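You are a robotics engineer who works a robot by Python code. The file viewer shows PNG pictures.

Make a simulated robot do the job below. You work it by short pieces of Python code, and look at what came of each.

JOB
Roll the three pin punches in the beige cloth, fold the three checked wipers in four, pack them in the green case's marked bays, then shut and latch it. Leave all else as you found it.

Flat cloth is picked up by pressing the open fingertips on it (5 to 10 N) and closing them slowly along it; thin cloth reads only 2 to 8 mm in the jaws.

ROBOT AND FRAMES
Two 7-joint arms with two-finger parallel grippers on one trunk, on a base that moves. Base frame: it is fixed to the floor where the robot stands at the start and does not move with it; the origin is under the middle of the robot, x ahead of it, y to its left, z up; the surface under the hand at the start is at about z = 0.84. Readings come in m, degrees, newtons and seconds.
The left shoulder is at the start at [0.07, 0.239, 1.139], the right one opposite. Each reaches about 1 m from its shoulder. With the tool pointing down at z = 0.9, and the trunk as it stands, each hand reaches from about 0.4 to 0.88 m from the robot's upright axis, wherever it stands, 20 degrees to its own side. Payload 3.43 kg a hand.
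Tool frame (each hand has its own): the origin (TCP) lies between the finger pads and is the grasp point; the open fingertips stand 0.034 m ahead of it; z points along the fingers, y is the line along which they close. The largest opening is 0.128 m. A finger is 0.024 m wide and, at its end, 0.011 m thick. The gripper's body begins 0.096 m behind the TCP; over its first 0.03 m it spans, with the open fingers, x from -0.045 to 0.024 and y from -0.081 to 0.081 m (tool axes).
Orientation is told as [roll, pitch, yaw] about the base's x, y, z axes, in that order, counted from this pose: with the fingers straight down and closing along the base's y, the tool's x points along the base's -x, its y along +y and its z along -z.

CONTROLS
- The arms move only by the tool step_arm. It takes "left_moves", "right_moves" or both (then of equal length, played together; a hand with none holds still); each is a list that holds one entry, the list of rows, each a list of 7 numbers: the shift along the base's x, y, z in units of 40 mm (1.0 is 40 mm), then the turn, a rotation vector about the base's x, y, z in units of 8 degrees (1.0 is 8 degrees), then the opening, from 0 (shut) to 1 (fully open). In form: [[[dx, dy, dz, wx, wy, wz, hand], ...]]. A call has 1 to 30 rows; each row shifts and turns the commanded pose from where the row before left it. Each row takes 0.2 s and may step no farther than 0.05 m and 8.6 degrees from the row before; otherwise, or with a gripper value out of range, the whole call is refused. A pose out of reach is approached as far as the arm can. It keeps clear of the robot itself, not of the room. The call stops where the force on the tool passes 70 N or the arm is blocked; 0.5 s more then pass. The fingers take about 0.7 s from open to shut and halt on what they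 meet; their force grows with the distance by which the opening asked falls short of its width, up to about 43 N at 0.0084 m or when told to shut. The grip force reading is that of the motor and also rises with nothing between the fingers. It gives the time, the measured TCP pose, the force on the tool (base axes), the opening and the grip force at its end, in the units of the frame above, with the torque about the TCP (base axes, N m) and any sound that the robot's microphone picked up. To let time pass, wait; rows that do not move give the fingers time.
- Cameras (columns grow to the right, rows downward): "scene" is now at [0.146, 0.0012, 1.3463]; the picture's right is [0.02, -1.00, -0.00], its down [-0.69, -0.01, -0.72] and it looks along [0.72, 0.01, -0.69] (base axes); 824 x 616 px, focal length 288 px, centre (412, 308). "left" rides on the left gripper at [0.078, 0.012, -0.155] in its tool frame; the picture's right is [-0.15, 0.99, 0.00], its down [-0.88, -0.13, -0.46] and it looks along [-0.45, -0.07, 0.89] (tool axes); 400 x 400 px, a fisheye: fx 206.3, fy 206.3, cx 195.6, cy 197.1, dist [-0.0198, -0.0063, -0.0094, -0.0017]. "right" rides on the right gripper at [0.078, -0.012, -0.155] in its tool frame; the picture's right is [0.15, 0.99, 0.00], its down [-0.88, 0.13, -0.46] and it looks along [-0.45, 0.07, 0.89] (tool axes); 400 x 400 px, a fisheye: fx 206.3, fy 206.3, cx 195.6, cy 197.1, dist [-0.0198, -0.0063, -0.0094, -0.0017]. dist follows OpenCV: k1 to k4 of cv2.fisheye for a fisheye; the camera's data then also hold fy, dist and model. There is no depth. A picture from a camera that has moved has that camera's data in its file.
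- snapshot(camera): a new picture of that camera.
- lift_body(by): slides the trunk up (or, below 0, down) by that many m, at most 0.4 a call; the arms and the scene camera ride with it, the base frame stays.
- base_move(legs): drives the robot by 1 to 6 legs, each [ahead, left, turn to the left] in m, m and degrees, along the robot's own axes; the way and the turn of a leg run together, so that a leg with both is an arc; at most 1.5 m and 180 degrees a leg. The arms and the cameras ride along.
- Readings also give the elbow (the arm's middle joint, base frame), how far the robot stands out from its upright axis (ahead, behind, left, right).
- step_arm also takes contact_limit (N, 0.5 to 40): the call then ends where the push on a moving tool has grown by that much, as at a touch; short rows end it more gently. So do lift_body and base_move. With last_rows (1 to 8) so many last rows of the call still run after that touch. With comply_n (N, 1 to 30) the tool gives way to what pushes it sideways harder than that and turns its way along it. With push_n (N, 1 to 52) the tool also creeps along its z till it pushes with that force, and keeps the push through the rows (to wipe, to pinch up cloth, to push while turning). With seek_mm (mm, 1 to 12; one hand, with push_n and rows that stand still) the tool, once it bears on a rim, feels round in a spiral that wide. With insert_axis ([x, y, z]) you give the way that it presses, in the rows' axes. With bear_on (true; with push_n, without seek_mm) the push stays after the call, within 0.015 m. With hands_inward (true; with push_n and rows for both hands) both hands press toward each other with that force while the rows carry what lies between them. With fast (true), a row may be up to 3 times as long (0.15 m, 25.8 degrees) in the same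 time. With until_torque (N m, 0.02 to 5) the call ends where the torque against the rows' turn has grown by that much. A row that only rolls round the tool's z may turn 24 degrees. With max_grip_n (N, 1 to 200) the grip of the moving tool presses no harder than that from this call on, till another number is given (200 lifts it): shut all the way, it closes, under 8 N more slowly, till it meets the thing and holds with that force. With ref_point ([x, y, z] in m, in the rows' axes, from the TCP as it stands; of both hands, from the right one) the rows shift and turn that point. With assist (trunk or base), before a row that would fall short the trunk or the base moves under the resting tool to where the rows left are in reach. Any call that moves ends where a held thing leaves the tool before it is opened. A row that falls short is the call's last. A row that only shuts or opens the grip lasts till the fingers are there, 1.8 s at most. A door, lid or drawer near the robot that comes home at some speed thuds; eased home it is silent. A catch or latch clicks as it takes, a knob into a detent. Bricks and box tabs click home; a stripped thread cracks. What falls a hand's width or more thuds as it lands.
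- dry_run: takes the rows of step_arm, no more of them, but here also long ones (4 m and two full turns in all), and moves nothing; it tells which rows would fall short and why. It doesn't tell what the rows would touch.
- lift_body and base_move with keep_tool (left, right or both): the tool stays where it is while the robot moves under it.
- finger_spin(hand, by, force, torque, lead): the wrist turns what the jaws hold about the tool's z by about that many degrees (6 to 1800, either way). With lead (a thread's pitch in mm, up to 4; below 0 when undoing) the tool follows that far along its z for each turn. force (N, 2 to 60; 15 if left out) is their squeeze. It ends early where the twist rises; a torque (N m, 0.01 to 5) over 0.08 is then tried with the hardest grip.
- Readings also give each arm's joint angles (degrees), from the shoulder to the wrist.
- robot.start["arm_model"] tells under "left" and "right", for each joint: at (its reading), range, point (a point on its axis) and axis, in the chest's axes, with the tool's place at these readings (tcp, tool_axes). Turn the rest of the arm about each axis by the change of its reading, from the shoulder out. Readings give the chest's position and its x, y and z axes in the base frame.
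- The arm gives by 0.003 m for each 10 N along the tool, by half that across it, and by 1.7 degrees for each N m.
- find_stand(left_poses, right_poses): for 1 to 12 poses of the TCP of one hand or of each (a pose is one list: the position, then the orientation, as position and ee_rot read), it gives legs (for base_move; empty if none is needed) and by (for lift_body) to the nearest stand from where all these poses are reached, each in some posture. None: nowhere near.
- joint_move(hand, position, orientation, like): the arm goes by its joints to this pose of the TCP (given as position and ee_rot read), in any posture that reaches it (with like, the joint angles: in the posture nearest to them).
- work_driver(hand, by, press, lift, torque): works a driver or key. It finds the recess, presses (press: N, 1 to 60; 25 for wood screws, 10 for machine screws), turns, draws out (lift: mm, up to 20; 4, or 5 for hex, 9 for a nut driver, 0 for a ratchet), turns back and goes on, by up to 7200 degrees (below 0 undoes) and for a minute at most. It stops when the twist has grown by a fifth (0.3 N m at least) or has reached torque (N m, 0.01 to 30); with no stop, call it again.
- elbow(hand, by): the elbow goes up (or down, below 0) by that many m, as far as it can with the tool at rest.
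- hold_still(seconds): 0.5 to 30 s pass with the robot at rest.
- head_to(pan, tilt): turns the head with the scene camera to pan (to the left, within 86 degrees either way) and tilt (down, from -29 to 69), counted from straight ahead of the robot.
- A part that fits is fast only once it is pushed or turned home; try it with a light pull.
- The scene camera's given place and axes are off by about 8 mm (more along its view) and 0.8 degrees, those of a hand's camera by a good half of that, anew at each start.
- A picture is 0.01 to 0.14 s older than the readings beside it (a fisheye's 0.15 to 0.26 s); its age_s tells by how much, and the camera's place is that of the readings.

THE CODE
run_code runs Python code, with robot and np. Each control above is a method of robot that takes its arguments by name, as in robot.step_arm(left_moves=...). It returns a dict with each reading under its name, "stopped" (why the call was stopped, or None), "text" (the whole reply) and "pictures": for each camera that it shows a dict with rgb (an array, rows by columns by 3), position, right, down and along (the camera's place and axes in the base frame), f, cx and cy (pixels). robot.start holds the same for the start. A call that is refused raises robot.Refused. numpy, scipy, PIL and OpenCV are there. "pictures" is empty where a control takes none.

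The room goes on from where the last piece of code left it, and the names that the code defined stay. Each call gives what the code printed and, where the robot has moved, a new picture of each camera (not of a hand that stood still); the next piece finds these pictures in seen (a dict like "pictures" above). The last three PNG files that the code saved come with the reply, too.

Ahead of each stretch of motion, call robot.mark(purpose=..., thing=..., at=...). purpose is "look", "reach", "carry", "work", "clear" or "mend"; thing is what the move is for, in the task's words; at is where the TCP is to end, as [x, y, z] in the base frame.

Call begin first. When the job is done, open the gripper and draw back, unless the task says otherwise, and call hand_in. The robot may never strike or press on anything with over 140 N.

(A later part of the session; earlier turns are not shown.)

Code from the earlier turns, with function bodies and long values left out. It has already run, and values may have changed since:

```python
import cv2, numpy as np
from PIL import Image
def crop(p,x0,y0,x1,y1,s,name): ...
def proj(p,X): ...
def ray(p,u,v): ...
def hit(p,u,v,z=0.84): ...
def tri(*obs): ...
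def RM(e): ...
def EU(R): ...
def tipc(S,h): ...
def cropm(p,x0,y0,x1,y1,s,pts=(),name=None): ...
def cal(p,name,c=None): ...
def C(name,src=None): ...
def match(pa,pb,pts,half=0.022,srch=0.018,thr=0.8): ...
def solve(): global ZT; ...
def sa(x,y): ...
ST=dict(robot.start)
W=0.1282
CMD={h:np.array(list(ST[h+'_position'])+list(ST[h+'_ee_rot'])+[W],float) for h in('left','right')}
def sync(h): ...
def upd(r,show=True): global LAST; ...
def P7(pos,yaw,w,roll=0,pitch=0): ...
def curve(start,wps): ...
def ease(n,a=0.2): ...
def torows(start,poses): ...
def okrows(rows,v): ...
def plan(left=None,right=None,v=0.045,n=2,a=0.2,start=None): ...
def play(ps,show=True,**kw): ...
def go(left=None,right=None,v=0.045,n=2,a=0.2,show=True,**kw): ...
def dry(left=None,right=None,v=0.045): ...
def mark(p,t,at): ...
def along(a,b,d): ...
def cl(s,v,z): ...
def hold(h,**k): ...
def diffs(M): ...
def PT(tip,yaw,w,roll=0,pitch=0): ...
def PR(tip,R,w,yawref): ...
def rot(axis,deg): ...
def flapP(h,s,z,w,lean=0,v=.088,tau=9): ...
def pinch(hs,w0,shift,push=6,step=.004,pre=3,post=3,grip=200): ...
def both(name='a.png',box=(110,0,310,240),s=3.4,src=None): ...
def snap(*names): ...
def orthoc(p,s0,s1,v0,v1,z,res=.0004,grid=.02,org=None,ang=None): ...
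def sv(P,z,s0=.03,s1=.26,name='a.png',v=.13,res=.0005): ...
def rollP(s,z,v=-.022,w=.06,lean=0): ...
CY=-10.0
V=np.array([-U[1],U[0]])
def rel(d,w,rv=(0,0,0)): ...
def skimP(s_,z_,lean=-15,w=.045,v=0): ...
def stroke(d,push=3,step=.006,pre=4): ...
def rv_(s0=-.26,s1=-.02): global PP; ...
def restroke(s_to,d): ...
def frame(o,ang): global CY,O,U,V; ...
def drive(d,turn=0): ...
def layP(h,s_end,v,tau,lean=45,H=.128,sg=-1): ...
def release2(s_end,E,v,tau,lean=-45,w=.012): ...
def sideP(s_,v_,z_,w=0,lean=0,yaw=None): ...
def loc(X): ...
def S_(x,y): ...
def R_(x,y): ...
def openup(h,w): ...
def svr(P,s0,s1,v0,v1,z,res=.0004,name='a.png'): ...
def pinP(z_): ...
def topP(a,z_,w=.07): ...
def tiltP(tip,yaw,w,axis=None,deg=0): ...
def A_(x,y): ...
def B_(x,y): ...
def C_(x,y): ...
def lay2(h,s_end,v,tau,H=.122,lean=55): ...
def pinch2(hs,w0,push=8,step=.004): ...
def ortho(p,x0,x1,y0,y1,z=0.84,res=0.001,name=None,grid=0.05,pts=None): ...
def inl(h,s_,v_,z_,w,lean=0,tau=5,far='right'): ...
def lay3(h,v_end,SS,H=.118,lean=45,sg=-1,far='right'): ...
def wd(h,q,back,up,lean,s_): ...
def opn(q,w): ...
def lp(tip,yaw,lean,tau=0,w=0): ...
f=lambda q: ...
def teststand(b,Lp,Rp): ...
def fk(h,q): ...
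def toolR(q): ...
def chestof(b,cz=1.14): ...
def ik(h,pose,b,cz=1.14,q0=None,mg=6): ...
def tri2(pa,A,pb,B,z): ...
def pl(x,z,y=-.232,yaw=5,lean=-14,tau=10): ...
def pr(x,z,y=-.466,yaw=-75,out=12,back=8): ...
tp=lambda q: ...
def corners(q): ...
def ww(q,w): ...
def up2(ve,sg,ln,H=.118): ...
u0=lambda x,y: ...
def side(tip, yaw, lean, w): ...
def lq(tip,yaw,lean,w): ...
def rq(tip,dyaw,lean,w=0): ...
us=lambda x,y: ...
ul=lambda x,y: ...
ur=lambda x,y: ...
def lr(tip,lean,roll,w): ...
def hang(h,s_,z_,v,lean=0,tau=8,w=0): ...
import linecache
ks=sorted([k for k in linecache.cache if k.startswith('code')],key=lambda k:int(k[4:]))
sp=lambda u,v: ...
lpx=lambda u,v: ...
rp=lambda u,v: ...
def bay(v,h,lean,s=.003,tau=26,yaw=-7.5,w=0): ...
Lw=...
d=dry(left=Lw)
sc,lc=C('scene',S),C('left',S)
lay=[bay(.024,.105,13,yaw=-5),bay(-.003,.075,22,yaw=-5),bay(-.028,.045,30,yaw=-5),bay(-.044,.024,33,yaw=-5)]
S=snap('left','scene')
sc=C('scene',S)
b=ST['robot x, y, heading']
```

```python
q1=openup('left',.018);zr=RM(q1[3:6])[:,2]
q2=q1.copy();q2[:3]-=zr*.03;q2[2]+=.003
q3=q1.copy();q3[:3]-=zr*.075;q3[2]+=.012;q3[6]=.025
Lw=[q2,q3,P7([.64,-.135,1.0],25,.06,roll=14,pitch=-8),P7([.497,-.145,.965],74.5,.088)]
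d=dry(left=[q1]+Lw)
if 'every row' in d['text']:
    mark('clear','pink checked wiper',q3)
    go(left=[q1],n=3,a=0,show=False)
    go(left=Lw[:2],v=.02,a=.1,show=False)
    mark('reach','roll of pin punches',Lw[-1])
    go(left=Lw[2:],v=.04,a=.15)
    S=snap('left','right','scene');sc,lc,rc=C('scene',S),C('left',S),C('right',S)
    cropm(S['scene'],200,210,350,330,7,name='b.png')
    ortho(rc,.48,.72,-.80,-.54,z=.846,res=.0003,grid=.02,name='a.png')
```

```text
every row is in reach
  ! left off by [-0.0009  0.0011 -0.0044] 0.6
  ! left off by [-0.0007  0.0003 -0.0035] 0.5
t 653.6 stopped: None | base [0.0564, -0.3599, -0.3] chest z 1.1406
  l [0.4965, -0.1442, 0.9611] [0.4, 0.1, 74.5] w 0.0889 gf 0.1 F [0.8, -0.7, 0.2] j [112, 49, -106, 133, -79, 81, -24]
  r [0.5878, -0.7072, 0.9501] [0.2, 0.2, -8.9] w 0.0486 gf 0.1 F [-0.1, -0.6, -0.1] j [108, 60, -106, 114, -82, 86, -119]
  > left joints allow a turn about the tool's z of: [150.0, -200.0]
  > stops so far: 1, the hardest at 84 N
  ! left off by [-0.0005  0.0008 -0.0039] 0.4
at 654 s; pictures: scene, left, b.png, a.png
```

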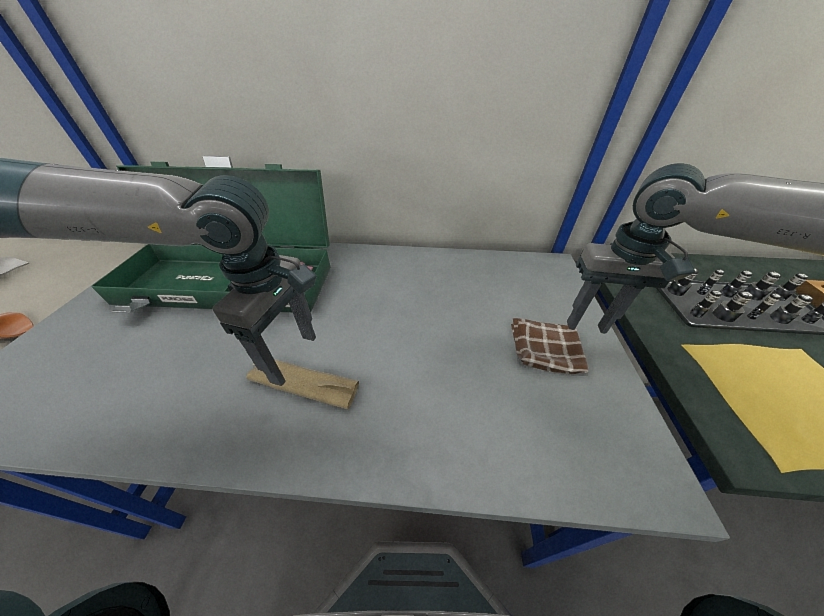

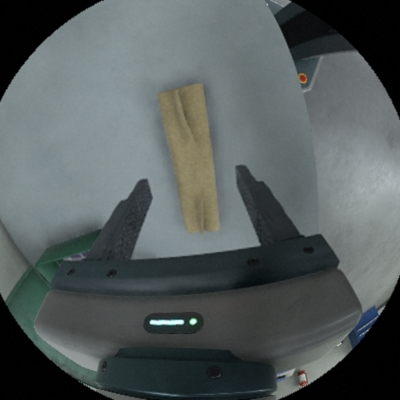

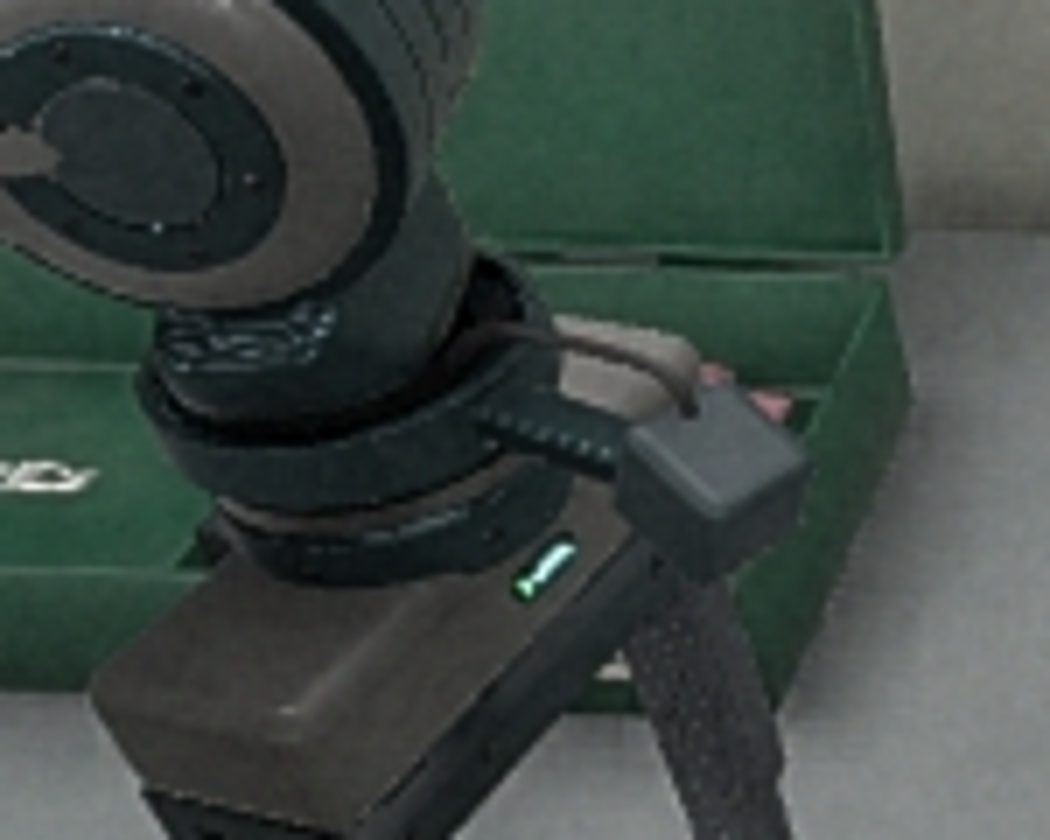

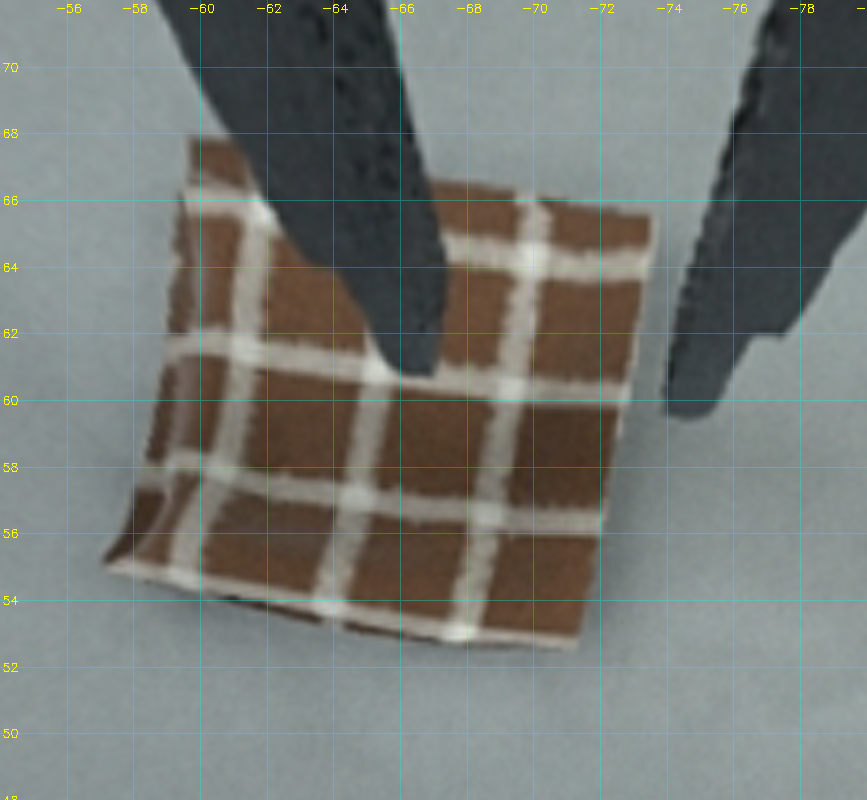

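```python
ortho(lc,.40,.60,-.29,.02,z=.85,res=.00025,name='a.png',grid=.02,pts=[(.497,-.145)]);
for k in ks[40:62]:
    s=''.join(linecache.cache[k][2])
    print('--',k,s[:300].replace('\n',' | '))
```

```text
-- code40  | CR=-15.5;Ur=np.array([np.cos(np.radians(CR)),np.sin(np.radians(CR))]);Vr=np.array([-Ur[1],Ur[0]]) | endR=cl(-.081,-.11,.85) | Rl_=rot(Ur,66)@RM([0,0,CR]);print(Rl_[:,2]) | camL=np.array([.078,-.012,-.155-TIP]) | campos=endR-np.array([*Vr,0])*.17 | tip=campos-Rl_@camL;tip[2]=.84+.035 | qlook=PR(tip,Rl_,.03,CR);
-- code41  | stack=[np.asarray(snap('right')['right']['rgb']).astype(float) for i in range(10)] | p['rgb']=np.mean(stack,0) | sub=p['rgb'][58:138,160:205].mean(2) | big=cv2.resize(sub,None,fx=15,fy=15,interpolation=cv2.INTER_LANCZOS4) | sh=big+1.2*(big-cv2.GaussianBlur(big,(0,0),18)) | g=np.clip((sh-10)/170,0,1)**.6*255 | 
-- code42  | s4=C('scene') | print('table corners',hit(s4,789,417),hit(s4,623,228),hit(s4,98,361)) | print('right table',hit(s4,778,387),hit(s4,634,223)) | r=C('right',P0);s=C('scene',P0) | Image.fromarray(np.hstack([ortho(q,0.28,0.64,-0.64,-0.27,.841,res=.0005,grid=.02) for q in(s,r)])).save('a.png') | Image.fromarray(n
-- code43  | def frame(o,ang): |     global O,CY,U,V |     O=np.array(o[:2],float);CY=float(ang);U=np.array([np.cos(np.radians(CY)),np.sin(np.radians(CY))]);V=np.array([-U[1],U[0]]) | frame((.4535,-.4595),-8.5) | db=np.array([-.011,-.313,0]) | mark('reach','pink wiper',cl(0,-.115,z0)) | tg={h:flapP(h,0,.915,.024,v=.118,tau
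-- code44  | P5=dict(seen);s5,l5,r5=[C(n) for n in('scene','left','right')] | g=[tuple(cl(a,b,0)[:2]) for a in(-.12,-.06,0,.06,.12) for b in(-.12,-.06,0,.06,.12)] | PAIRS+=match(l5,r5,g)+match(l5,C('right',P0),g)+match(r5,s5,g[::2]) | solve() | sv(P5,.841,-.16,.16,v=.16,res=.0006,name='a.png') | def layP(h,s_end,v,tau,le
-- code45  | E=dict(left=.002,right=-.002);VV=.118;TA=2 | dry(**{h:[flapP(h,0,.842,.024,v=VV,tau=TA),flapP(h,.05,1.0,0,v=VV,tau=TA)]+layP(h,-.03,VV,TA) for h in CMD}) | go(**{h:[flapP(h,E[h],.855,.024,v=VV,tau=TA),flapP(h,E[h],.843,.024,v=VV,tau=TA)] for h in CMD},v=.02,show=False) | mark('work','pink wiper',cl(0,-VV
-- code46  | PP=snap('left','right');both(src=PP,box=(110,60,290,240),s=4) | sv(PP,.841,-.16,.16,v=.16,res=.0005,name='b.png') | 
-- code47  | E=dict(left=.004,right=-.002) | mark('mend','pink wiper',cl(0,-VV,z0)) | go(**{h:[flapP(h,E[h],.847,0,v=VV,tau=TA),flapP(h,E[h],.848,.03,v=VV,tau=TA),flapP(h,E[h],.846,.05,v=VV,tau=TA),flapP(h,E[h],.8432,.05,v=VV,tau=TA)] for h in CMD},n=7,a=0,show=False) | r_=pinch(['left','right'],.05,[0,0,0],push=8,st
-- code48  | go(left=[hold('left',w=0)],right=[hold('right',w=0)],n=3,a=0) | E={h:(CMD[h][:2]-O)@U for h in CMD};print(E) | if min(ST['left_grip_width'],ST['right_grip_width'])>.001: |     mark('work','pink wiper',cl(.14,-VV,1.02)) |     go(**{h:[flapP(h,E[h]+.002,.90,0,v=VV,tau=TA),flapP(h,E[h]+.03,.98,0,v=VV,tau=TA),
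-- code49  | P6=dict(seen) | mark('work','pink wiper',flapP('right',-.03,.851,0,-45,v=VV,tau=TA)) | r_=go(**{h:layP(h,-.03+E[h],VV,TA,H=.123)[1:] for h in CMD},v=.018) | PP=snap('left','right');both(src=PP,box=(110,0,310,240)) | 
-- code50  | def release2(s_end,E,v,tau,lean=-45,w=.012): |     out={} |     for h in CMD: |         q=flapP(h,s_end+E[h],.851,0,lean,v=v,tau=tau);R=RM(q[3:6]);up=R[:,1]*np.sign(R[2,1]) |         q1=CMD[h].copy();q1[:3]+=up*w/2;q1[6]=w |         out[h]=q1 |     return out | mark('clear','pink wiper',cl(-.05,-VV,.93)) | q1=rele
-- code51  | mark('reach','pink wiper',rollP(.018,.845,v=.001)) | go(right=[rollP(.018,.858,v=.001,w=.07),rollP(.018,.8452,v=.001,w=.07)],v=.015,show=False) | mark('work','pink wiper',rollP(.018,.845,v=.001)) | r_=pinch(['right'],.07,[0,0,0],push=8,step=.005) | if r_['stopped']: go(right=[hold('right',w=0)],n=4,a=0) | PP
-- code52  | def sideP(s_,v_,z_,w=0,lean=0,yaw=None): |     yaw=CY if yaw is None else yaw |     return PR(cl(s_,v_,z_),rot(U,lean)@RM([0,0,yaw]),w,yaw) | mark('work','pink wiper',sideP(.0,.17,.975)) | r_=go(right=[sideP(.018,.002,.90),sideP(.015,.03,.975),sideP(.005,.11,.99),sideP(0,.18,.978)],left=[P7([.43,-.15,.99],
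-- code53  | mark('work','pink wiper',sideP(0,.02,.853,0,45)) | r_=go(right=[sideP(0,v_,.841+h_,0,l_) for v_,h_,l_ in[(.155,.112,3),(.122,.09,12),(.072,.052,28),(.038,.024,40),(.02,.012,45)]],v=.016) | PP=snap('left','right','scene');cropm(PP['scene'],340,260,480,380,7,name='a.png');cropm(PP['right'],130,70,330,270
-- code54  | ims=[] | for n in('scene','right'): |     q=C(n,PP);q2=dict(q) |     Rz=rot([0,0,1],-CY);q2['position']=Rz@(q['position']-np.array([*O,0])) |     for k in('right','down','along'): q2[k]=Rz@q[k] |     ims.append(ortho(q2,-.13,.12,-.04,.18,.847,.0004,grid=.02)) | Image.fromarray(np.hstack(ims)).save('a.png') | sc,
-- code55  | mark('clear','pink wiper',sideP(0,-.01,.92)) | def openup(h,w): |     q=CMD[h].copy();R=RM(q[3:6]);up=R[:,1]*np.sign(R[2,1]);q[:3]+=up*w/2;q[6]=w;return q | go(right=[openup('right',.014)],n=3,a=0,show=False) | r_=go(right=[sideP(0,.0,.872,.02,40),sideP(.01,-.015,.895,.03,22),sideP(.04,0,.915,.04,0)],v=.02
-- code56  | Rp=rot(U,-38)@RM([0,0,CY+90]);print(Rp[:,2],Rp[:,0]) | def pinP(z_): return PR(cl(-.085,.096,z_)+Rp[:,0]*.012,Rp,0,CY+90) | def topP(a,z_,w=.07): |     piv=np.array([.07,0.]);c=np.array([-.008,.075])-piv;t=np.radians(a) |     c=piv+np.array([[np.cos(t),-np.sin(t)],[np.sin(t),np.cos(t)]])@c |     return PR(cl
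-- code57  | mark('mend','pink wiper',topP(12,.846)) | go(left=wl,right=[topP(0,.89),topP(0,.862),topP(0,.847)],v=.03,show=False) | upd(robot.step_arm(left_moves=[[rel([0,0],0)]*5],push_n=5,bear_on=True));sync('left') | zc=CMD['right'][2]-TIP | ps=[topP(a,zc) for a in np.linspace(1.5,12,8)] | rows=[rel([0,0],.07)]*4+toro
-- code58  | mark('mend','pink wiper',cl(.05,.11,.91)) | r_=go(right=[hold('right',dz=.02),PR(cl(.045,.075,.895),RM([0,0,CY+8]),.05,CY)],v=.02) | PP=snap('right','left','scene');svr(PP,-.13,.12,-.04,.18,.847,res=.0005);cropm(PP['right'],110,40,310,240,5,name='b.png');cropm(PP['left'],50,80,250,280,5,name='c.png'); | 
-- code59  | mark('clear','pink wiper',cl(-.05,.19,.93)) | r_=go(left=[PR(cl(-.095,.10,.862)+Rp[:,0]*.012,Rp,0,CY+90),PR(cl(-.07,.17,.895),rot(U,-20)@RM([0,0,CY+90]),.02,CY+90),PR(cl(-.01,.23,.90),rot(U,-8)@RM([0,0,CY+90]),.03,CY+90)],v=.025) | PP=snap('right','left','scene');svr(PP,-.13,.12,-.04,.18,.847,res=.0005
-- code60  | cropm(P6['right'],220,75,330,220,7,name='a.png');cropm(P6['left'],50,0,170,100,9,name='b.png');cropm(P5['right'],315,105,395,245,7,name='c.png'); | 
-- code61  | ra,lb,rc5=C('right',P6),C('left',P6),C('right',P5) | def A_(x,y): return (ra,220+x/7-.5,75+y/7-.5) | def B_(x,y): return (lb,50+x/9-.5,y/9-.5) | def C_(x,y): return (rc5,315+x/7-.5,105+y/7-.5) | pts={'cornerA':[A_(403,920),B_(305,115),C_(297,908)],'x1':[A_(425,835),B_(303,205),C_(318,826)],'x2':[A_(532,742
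at 654 s; pictures: a.png
```

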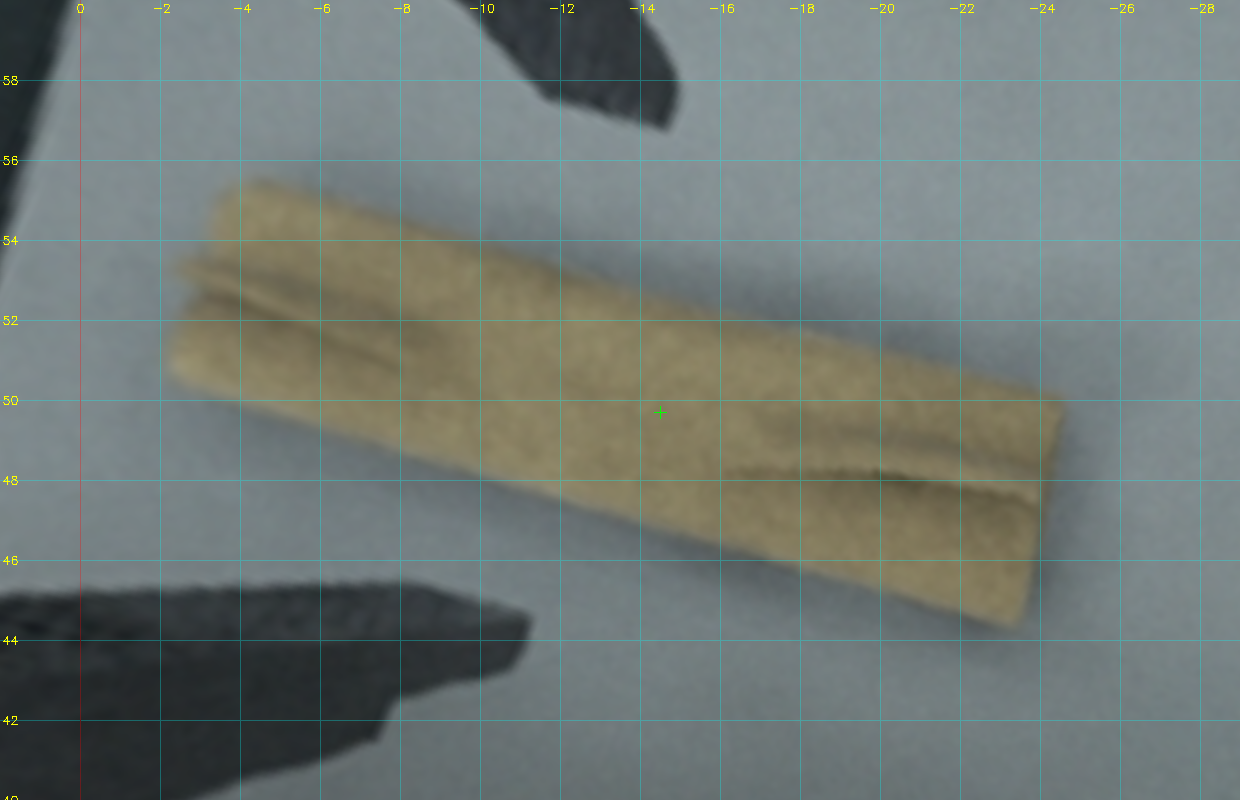

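```python
frame((.584,-.7235),-10);w0=.046
bp=lambda v,z,w=w0,lean=2.5,tau=7,s=0:lp(cl(s,v,z),CY,lean,tau,w)
Rw=[bp(.0195,.875),bp(.0195,.8505)]
Lw=[P7([.497,-.147,.91],74.5,.086),P7([.497,-.148,.8795],74.5,.084)]
mark('reach','brown checked wiper',Rw[-1])
go(left=Lw,right=Rw,v=.02,a=.3)
S=snap('left','right');both('a.png',(90,40,310,260),4,S)
```

```text
t 655.5 stopped: None | base [0.0564, -0.3599, -0.3] chest z 1.1413
  l [0.4963, -0.1474, 0.8758] [0.2, 0.0, 74.4] w 0.0828 gf 0.2 F [0.1, -1.1, 0.0] j [103, 48, -112, 134, -92, 75, -21]
  r [0.5827, -0.706, 0.8801] [2.8, -6.9, -10.1] w 0.0457 gf 0.0 F [0.2, -0.3, 0.3] j [101, 63, -108, 120, -96, 75, -113]
  > left joints allow a turn about the tool's z of: [150.0, -190.0]
  > right joints allow a turn about the tool's z of: [280.0, -60.0]
  > stops so far: 1, the hardest at 84 N
  ! left off by [-0.0007  0.0006 -0.0037] 0.2
  ! right off by [-0.0003 -0.001  -0.0041] 0.4
at 656 s; pictures: scene, right, left, a.png
```

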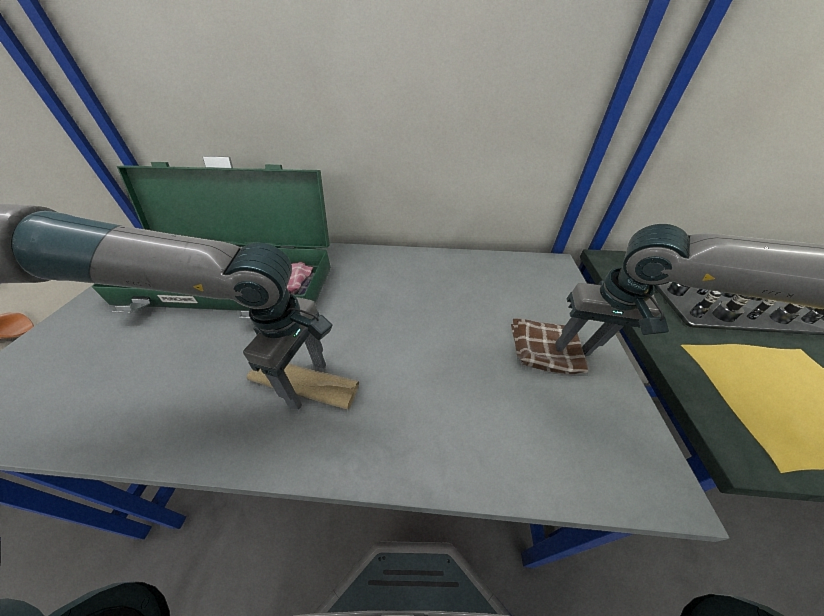

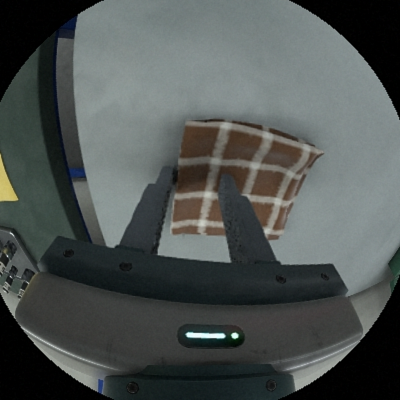

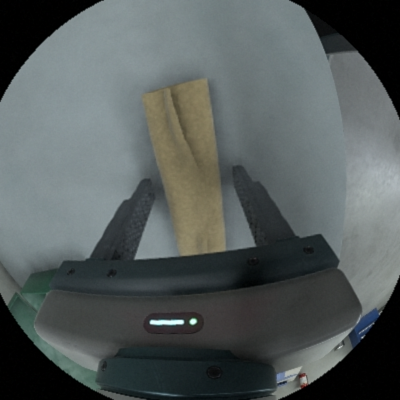

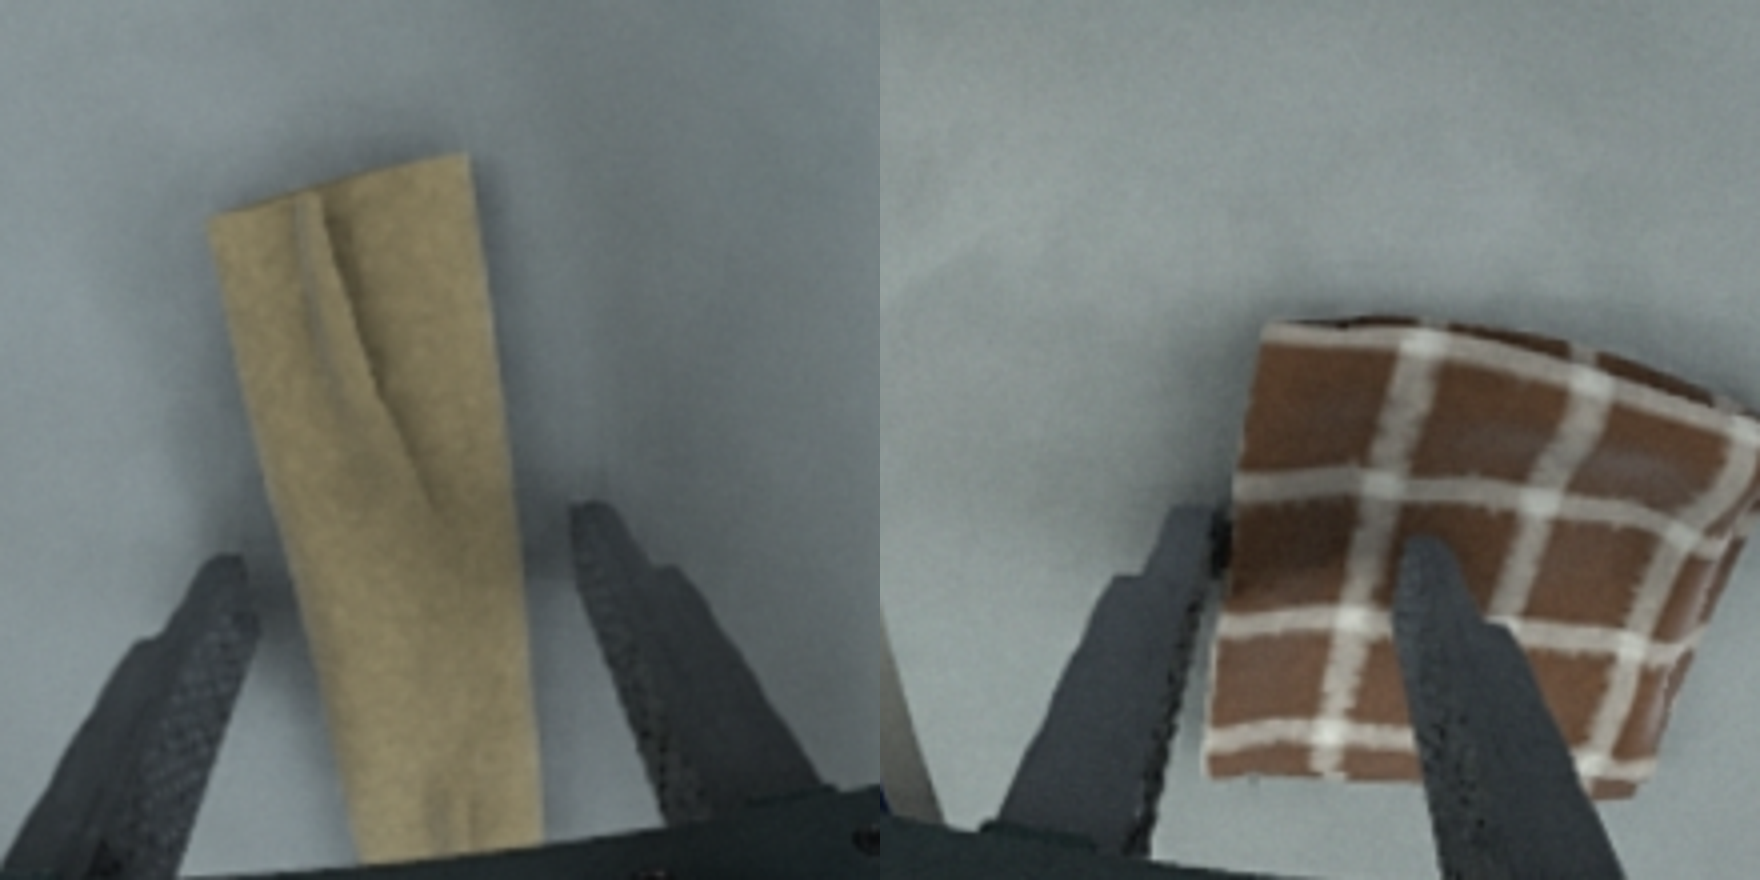

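```python
mark('work','brown checked wiper',bp(.03,.845))
r=pinch(['right'],w0,[*(V*.011),0],push=8,step=.004,pre=3)
S=snap('right','scene');cropm(S['right'],130,80,350,260,4.5,name='a.png');cropm(S['scene'],495,290,615,390,9,name='b.png');
```

```text
t 665.7 stopped: None | base [0.0564, -0.3599, -0.3] chest z 1.1413
  l [0.4962, -0.1471, 0.8761] [0.2, 0.0, 74.4] w 0.0828 gf 0.1 F [0.2, -1.1, -0.1] j [103, 48, -112, 134, -92, 75, -21]
  r [0.5855, -0.6952, 0.8795] [2.9, -6.8, -10.1] w 0.0061 gf 14.1 F [0.0, -1.8, 8.1] j [100, 62, -108, 120, -96, 75, -111]
  > right joints allow a turn about the tool's z of: [280.0, -60.0]
  > stops so far: 1, the hardest at 84 N
at 666 s; pictures: scene, right, a.png, b.png
```

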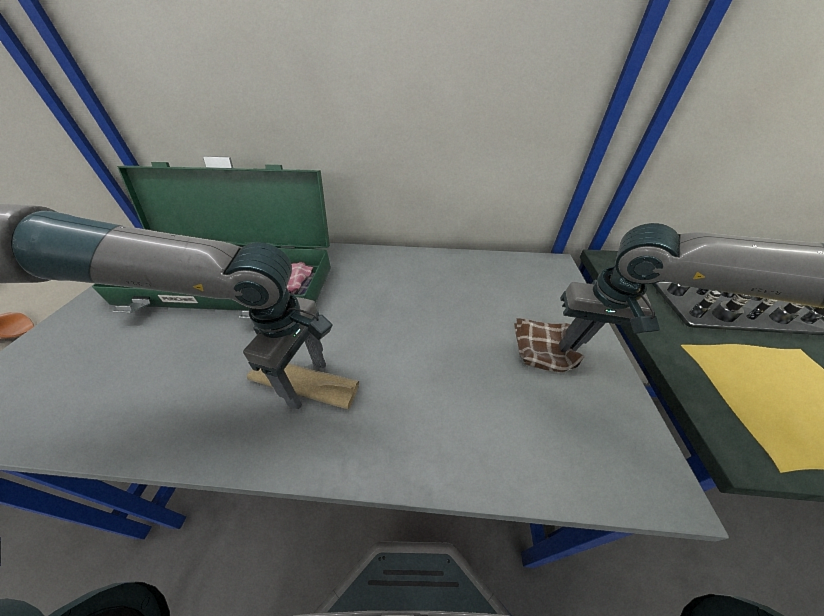

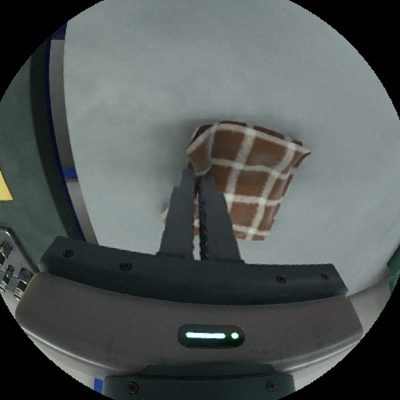

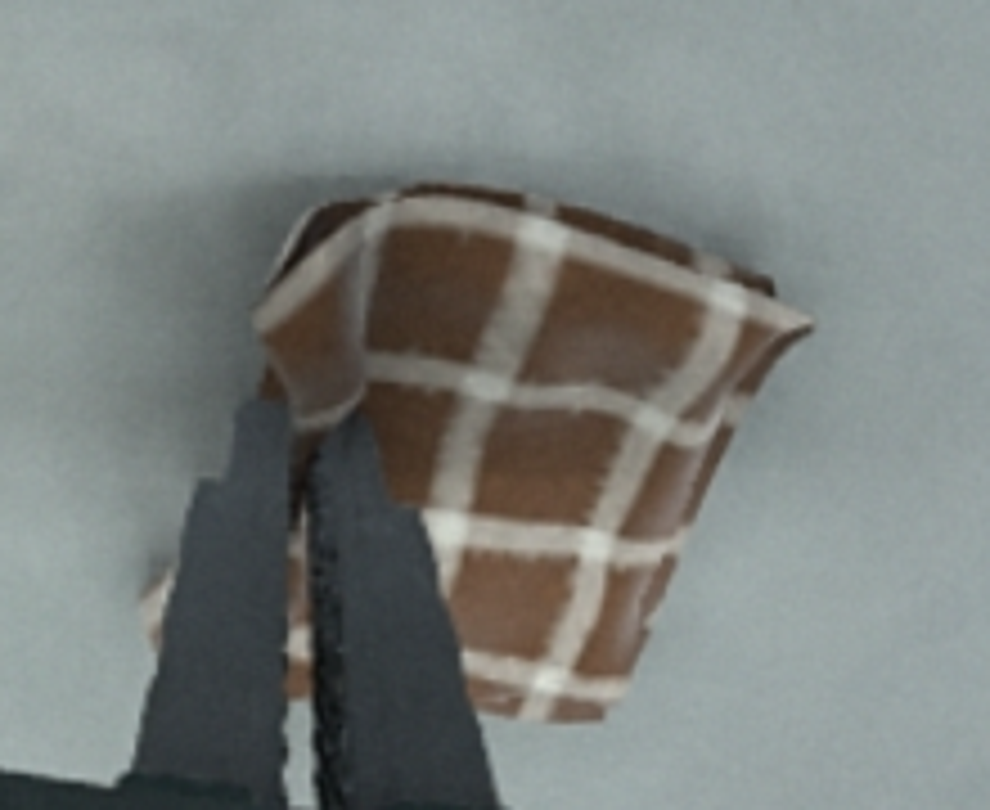

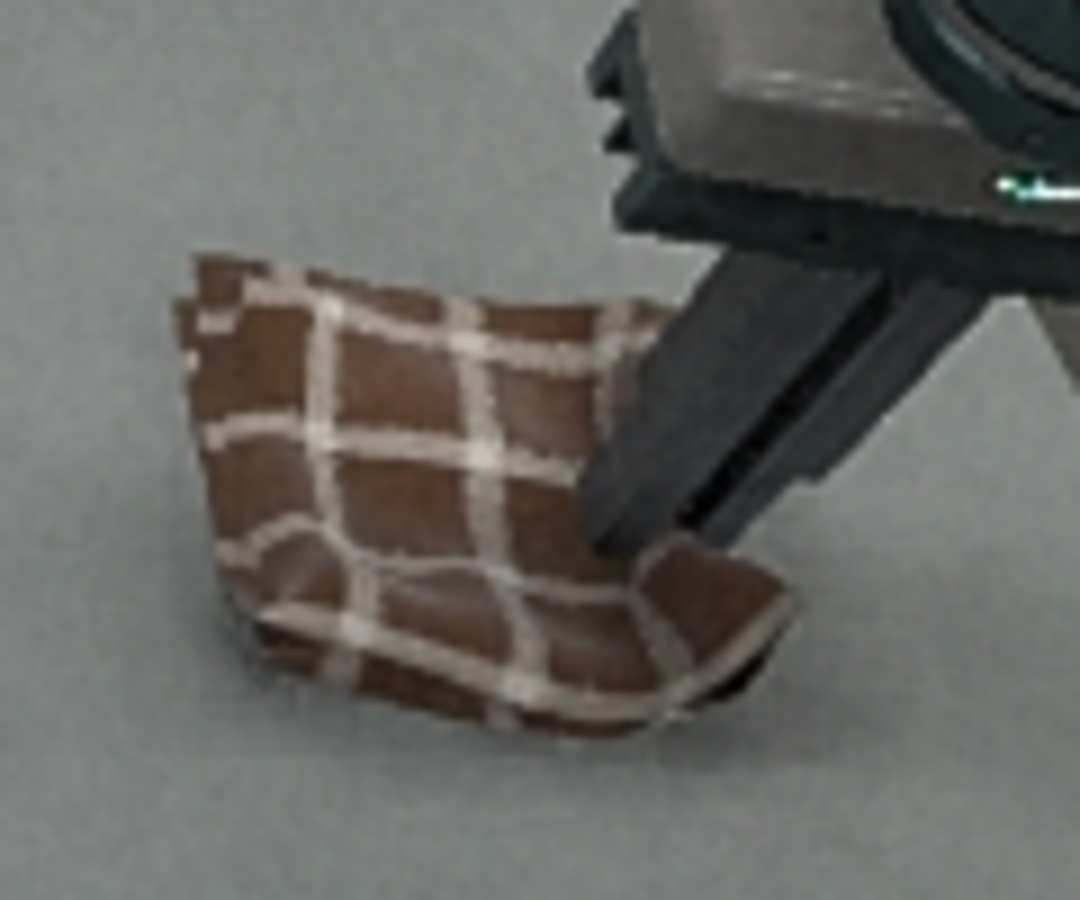

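```python
Rw=[bp(.036,.865,0,3),bp(.06,.895,0,8),bp(.085,.922,0,8)]
mark('carry','brown checked wiper',Rw[-1])
go(right=Rw,v=.016,a=.25)
S=snap('right','scene','left');Image.fromarray(np.hstack([cropm(S['right'],130,70,310,270,4.5),cropm(S['scene'],490,260,600,390,900/130)])).save('a.png')
```

```text
t 667.8 stopped: None | base [0.0564, -0.3599, -0.3] chest z 1.1413
  l [0.4964, -0.1473, 0.876] [0.2, 0.0, 74.4] w 0.0828 gf 0.0 F [0.3, -0.9, 0.1] j [103, 48, -112, 134, -92, 75, -21]
  r [0.5935, -0.6438, 0.9532] [7.7, -6.9, -11.1] w 0.0032 gf 43.0 F [-0.3, 0.0, -1.1] j [105, 58, -101, 121, -87, 78, -108]
  > right joints allow a turn about the tool's z of: [280.0, -60.0]
  > stops so far: 1, the hardest at 84 N
at 668 s; pictures: scene, right, a.png
```

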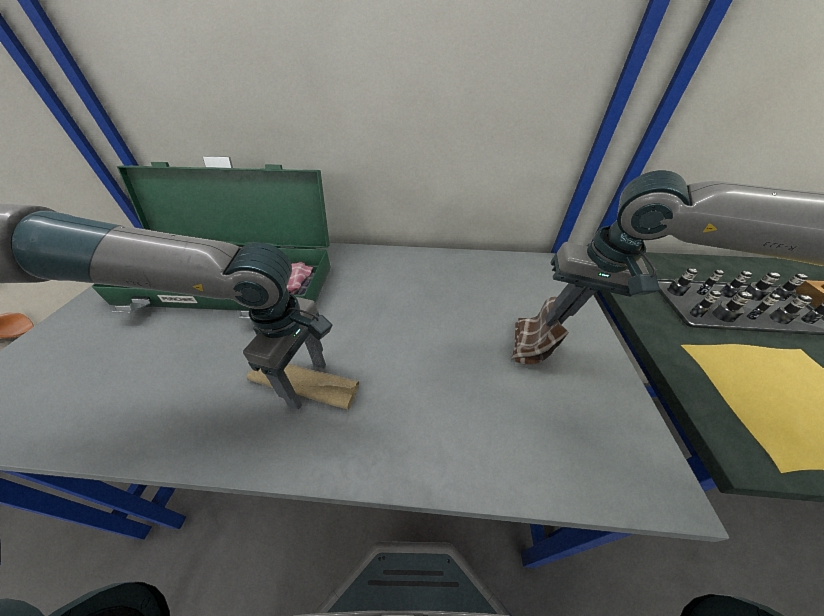

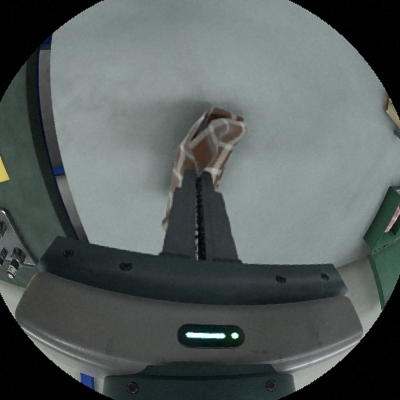

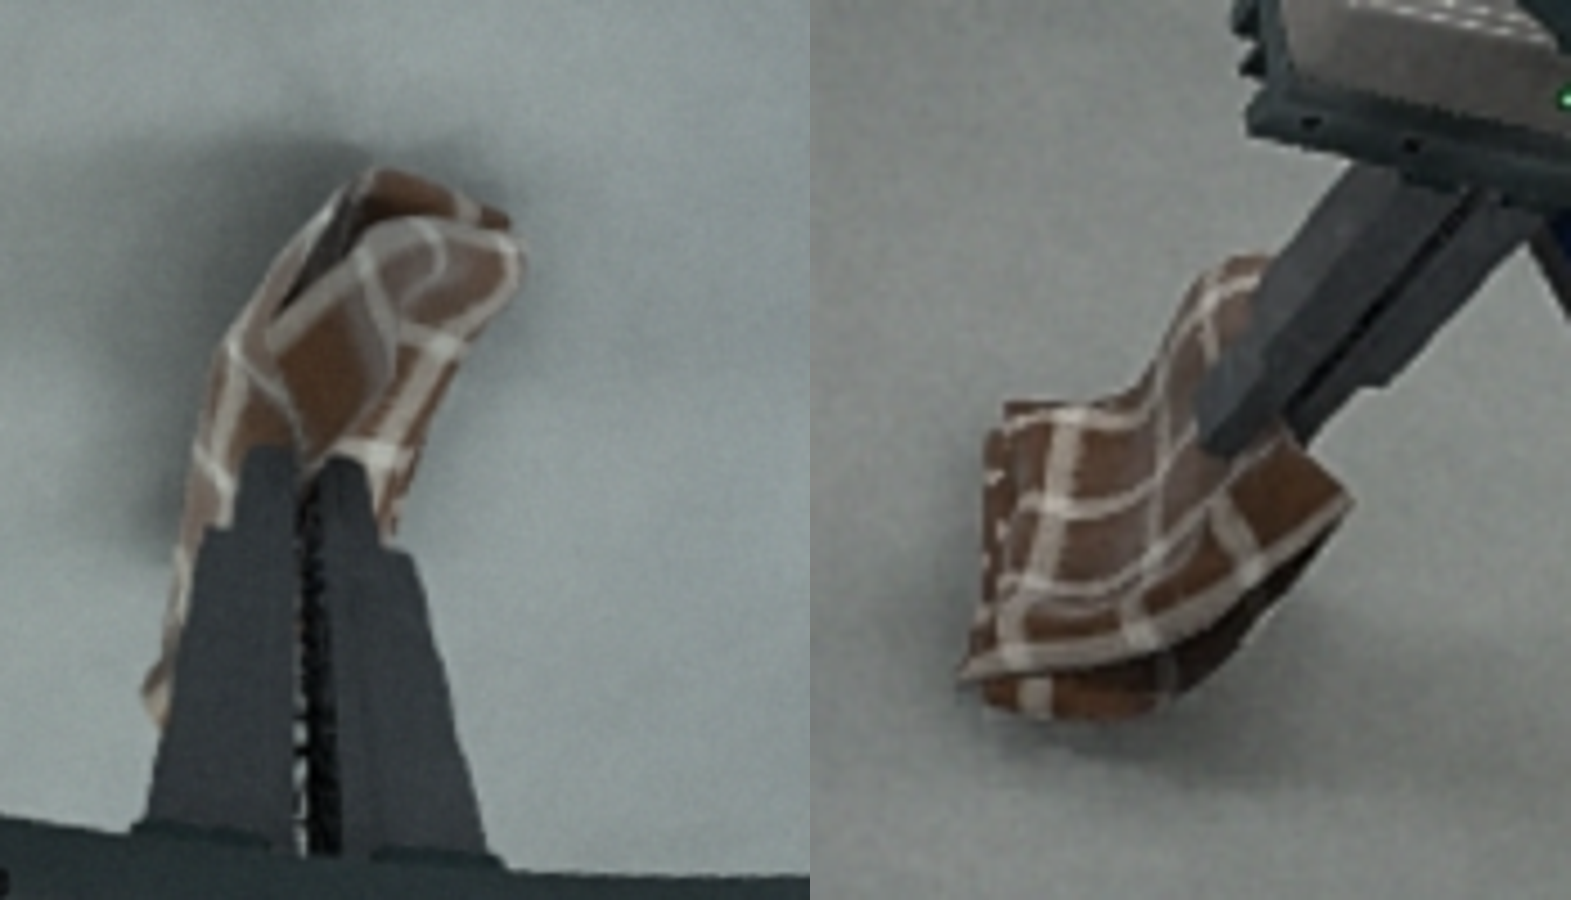

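```python
Rw=[bp(.105,.95,0,5),bp(.118,.982,0,1)]
mark('carry','brown checked wiper',Rw[-1])
go(right=Rw,v=.016,a=.25)
S=snap('right','scene','left');Image.fromarray(np.hstack([cropm(S['right'],130,70,310,270,4.5),cropm(S['scene'],490,240,600,370,900/130)])).save('a.png')
```

```text
t 669.6 stopped: None | base [0.0564, -0.3599, -0.3] chest z 1.1421
  l [0.4964, -0.147, 0.8759] [0.2, 0.0, 74.4] w 0.0828 gf 0.1 F [0.6, -0.9, -0.4] j [103, 48, -112, 134, -92, 75, -21]
  r [0.6002, -0.6067, 1.0136] [0.9, -7.0, -10.3] w 0.0032 gf 42.5 F [0.4, -0.3, -0.3] j [111, 49, -100, 118, -82, 86, -102]
  > right joints allow a turn about the tool's z of: [280.0, -70.0]
  > stops so far: 1, the hardest at 84 N
at 670 s; pictures: scene, right, a.png
```

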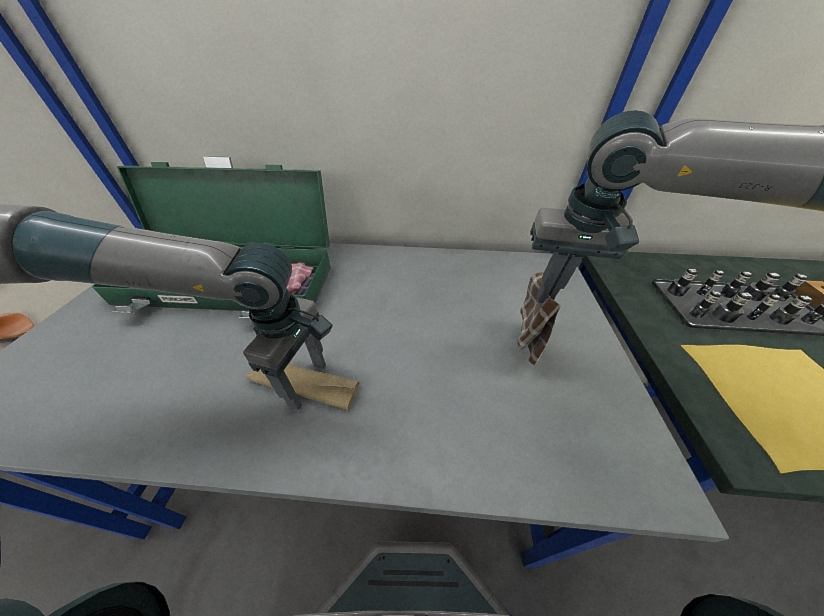

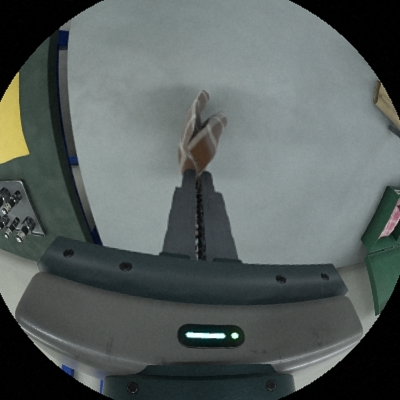

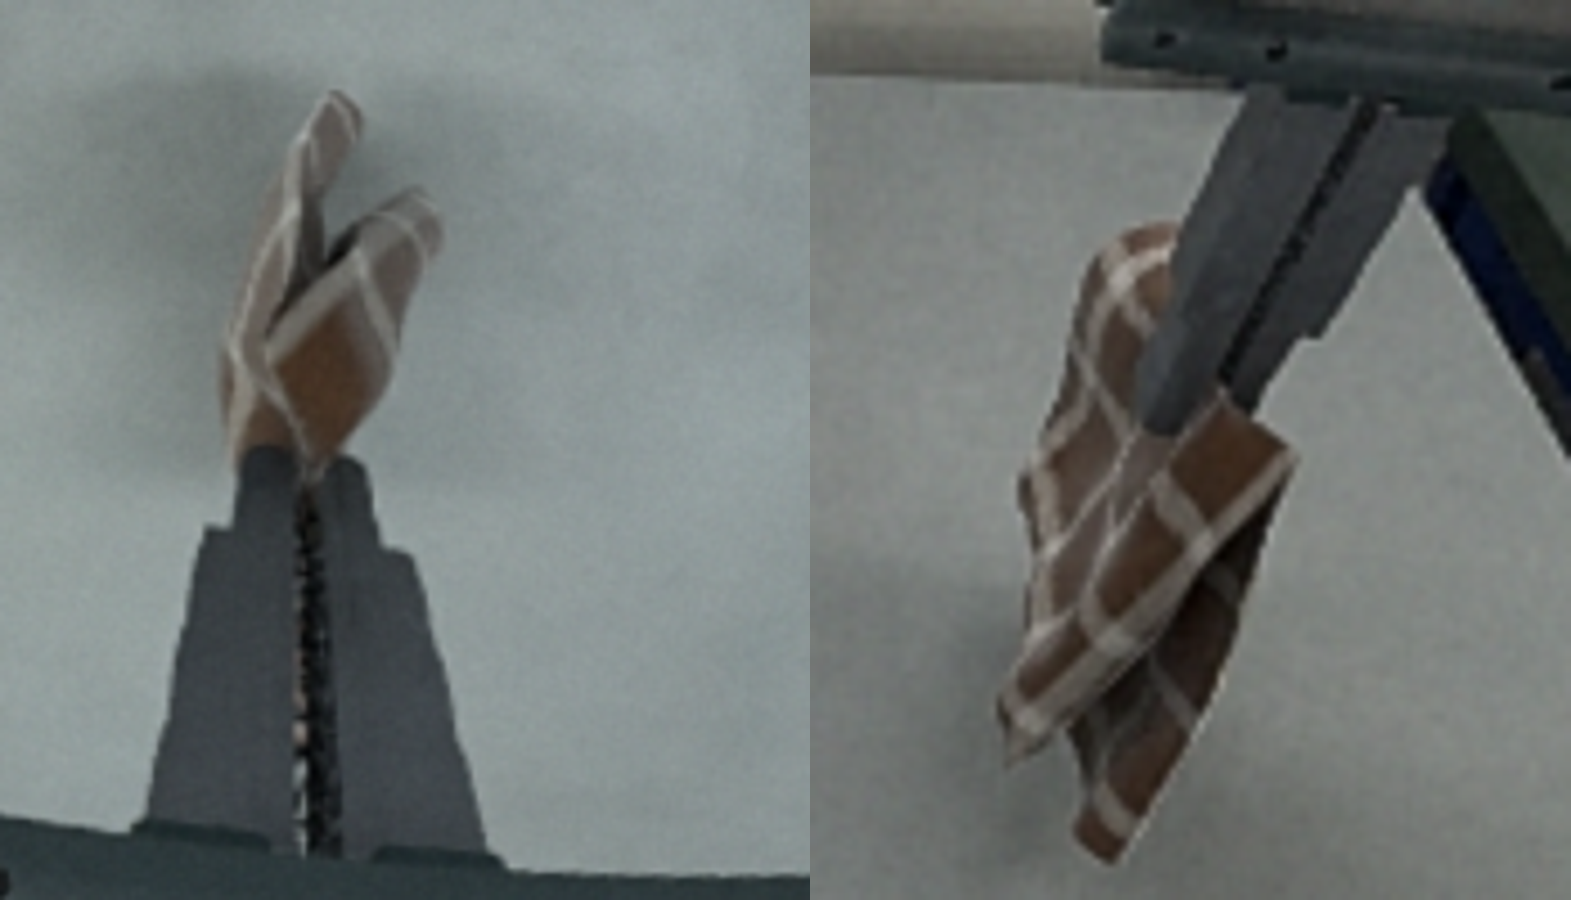

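```python
mark('reach','roll of pin punches',CMD['left'])
rows=[[0,0,0,0,0,0,w/W] for w in(.066,.056,.048,.040,0,0)]
r=upd(robot.step_arm(left_moves=[rows],max_grip_n=18));CMD['left'][6]=0
S=snap('scene','left');Image.fromarray(np.hstack([cropm(S['left'],110,60,290,270,4.2),cropm(S['scene'],235,330,375,430,882/100)[:882,:1200]])).save('a.png')
```

```text
t 673.2 stopped: None | base [0.0564, -0.3599, -0.3] chest z 1.1421
  l [0.4962, -0.1473, 0.8754] [0.2, 0.3, 74.4] w 0.0428 gf 15.8 F [0.3, -0.8, 0.2] j [103, 48, -112, 134, -92, 75, -21]
  r [0.6005, -0.6068, 1.0133] [0.9, -7.0, -10.3] w 0.0032 gf 43.3 F [0.4, -0.5, -0.7] j [111, 49, -100, 118, -82, 86, -102]
  > left joints allow a turn about the tool's z of: [150.0, -190.0]
  > stops so far: 1, the hardest at 84 N
at 673 s; pictures: scene, left, a.png
```

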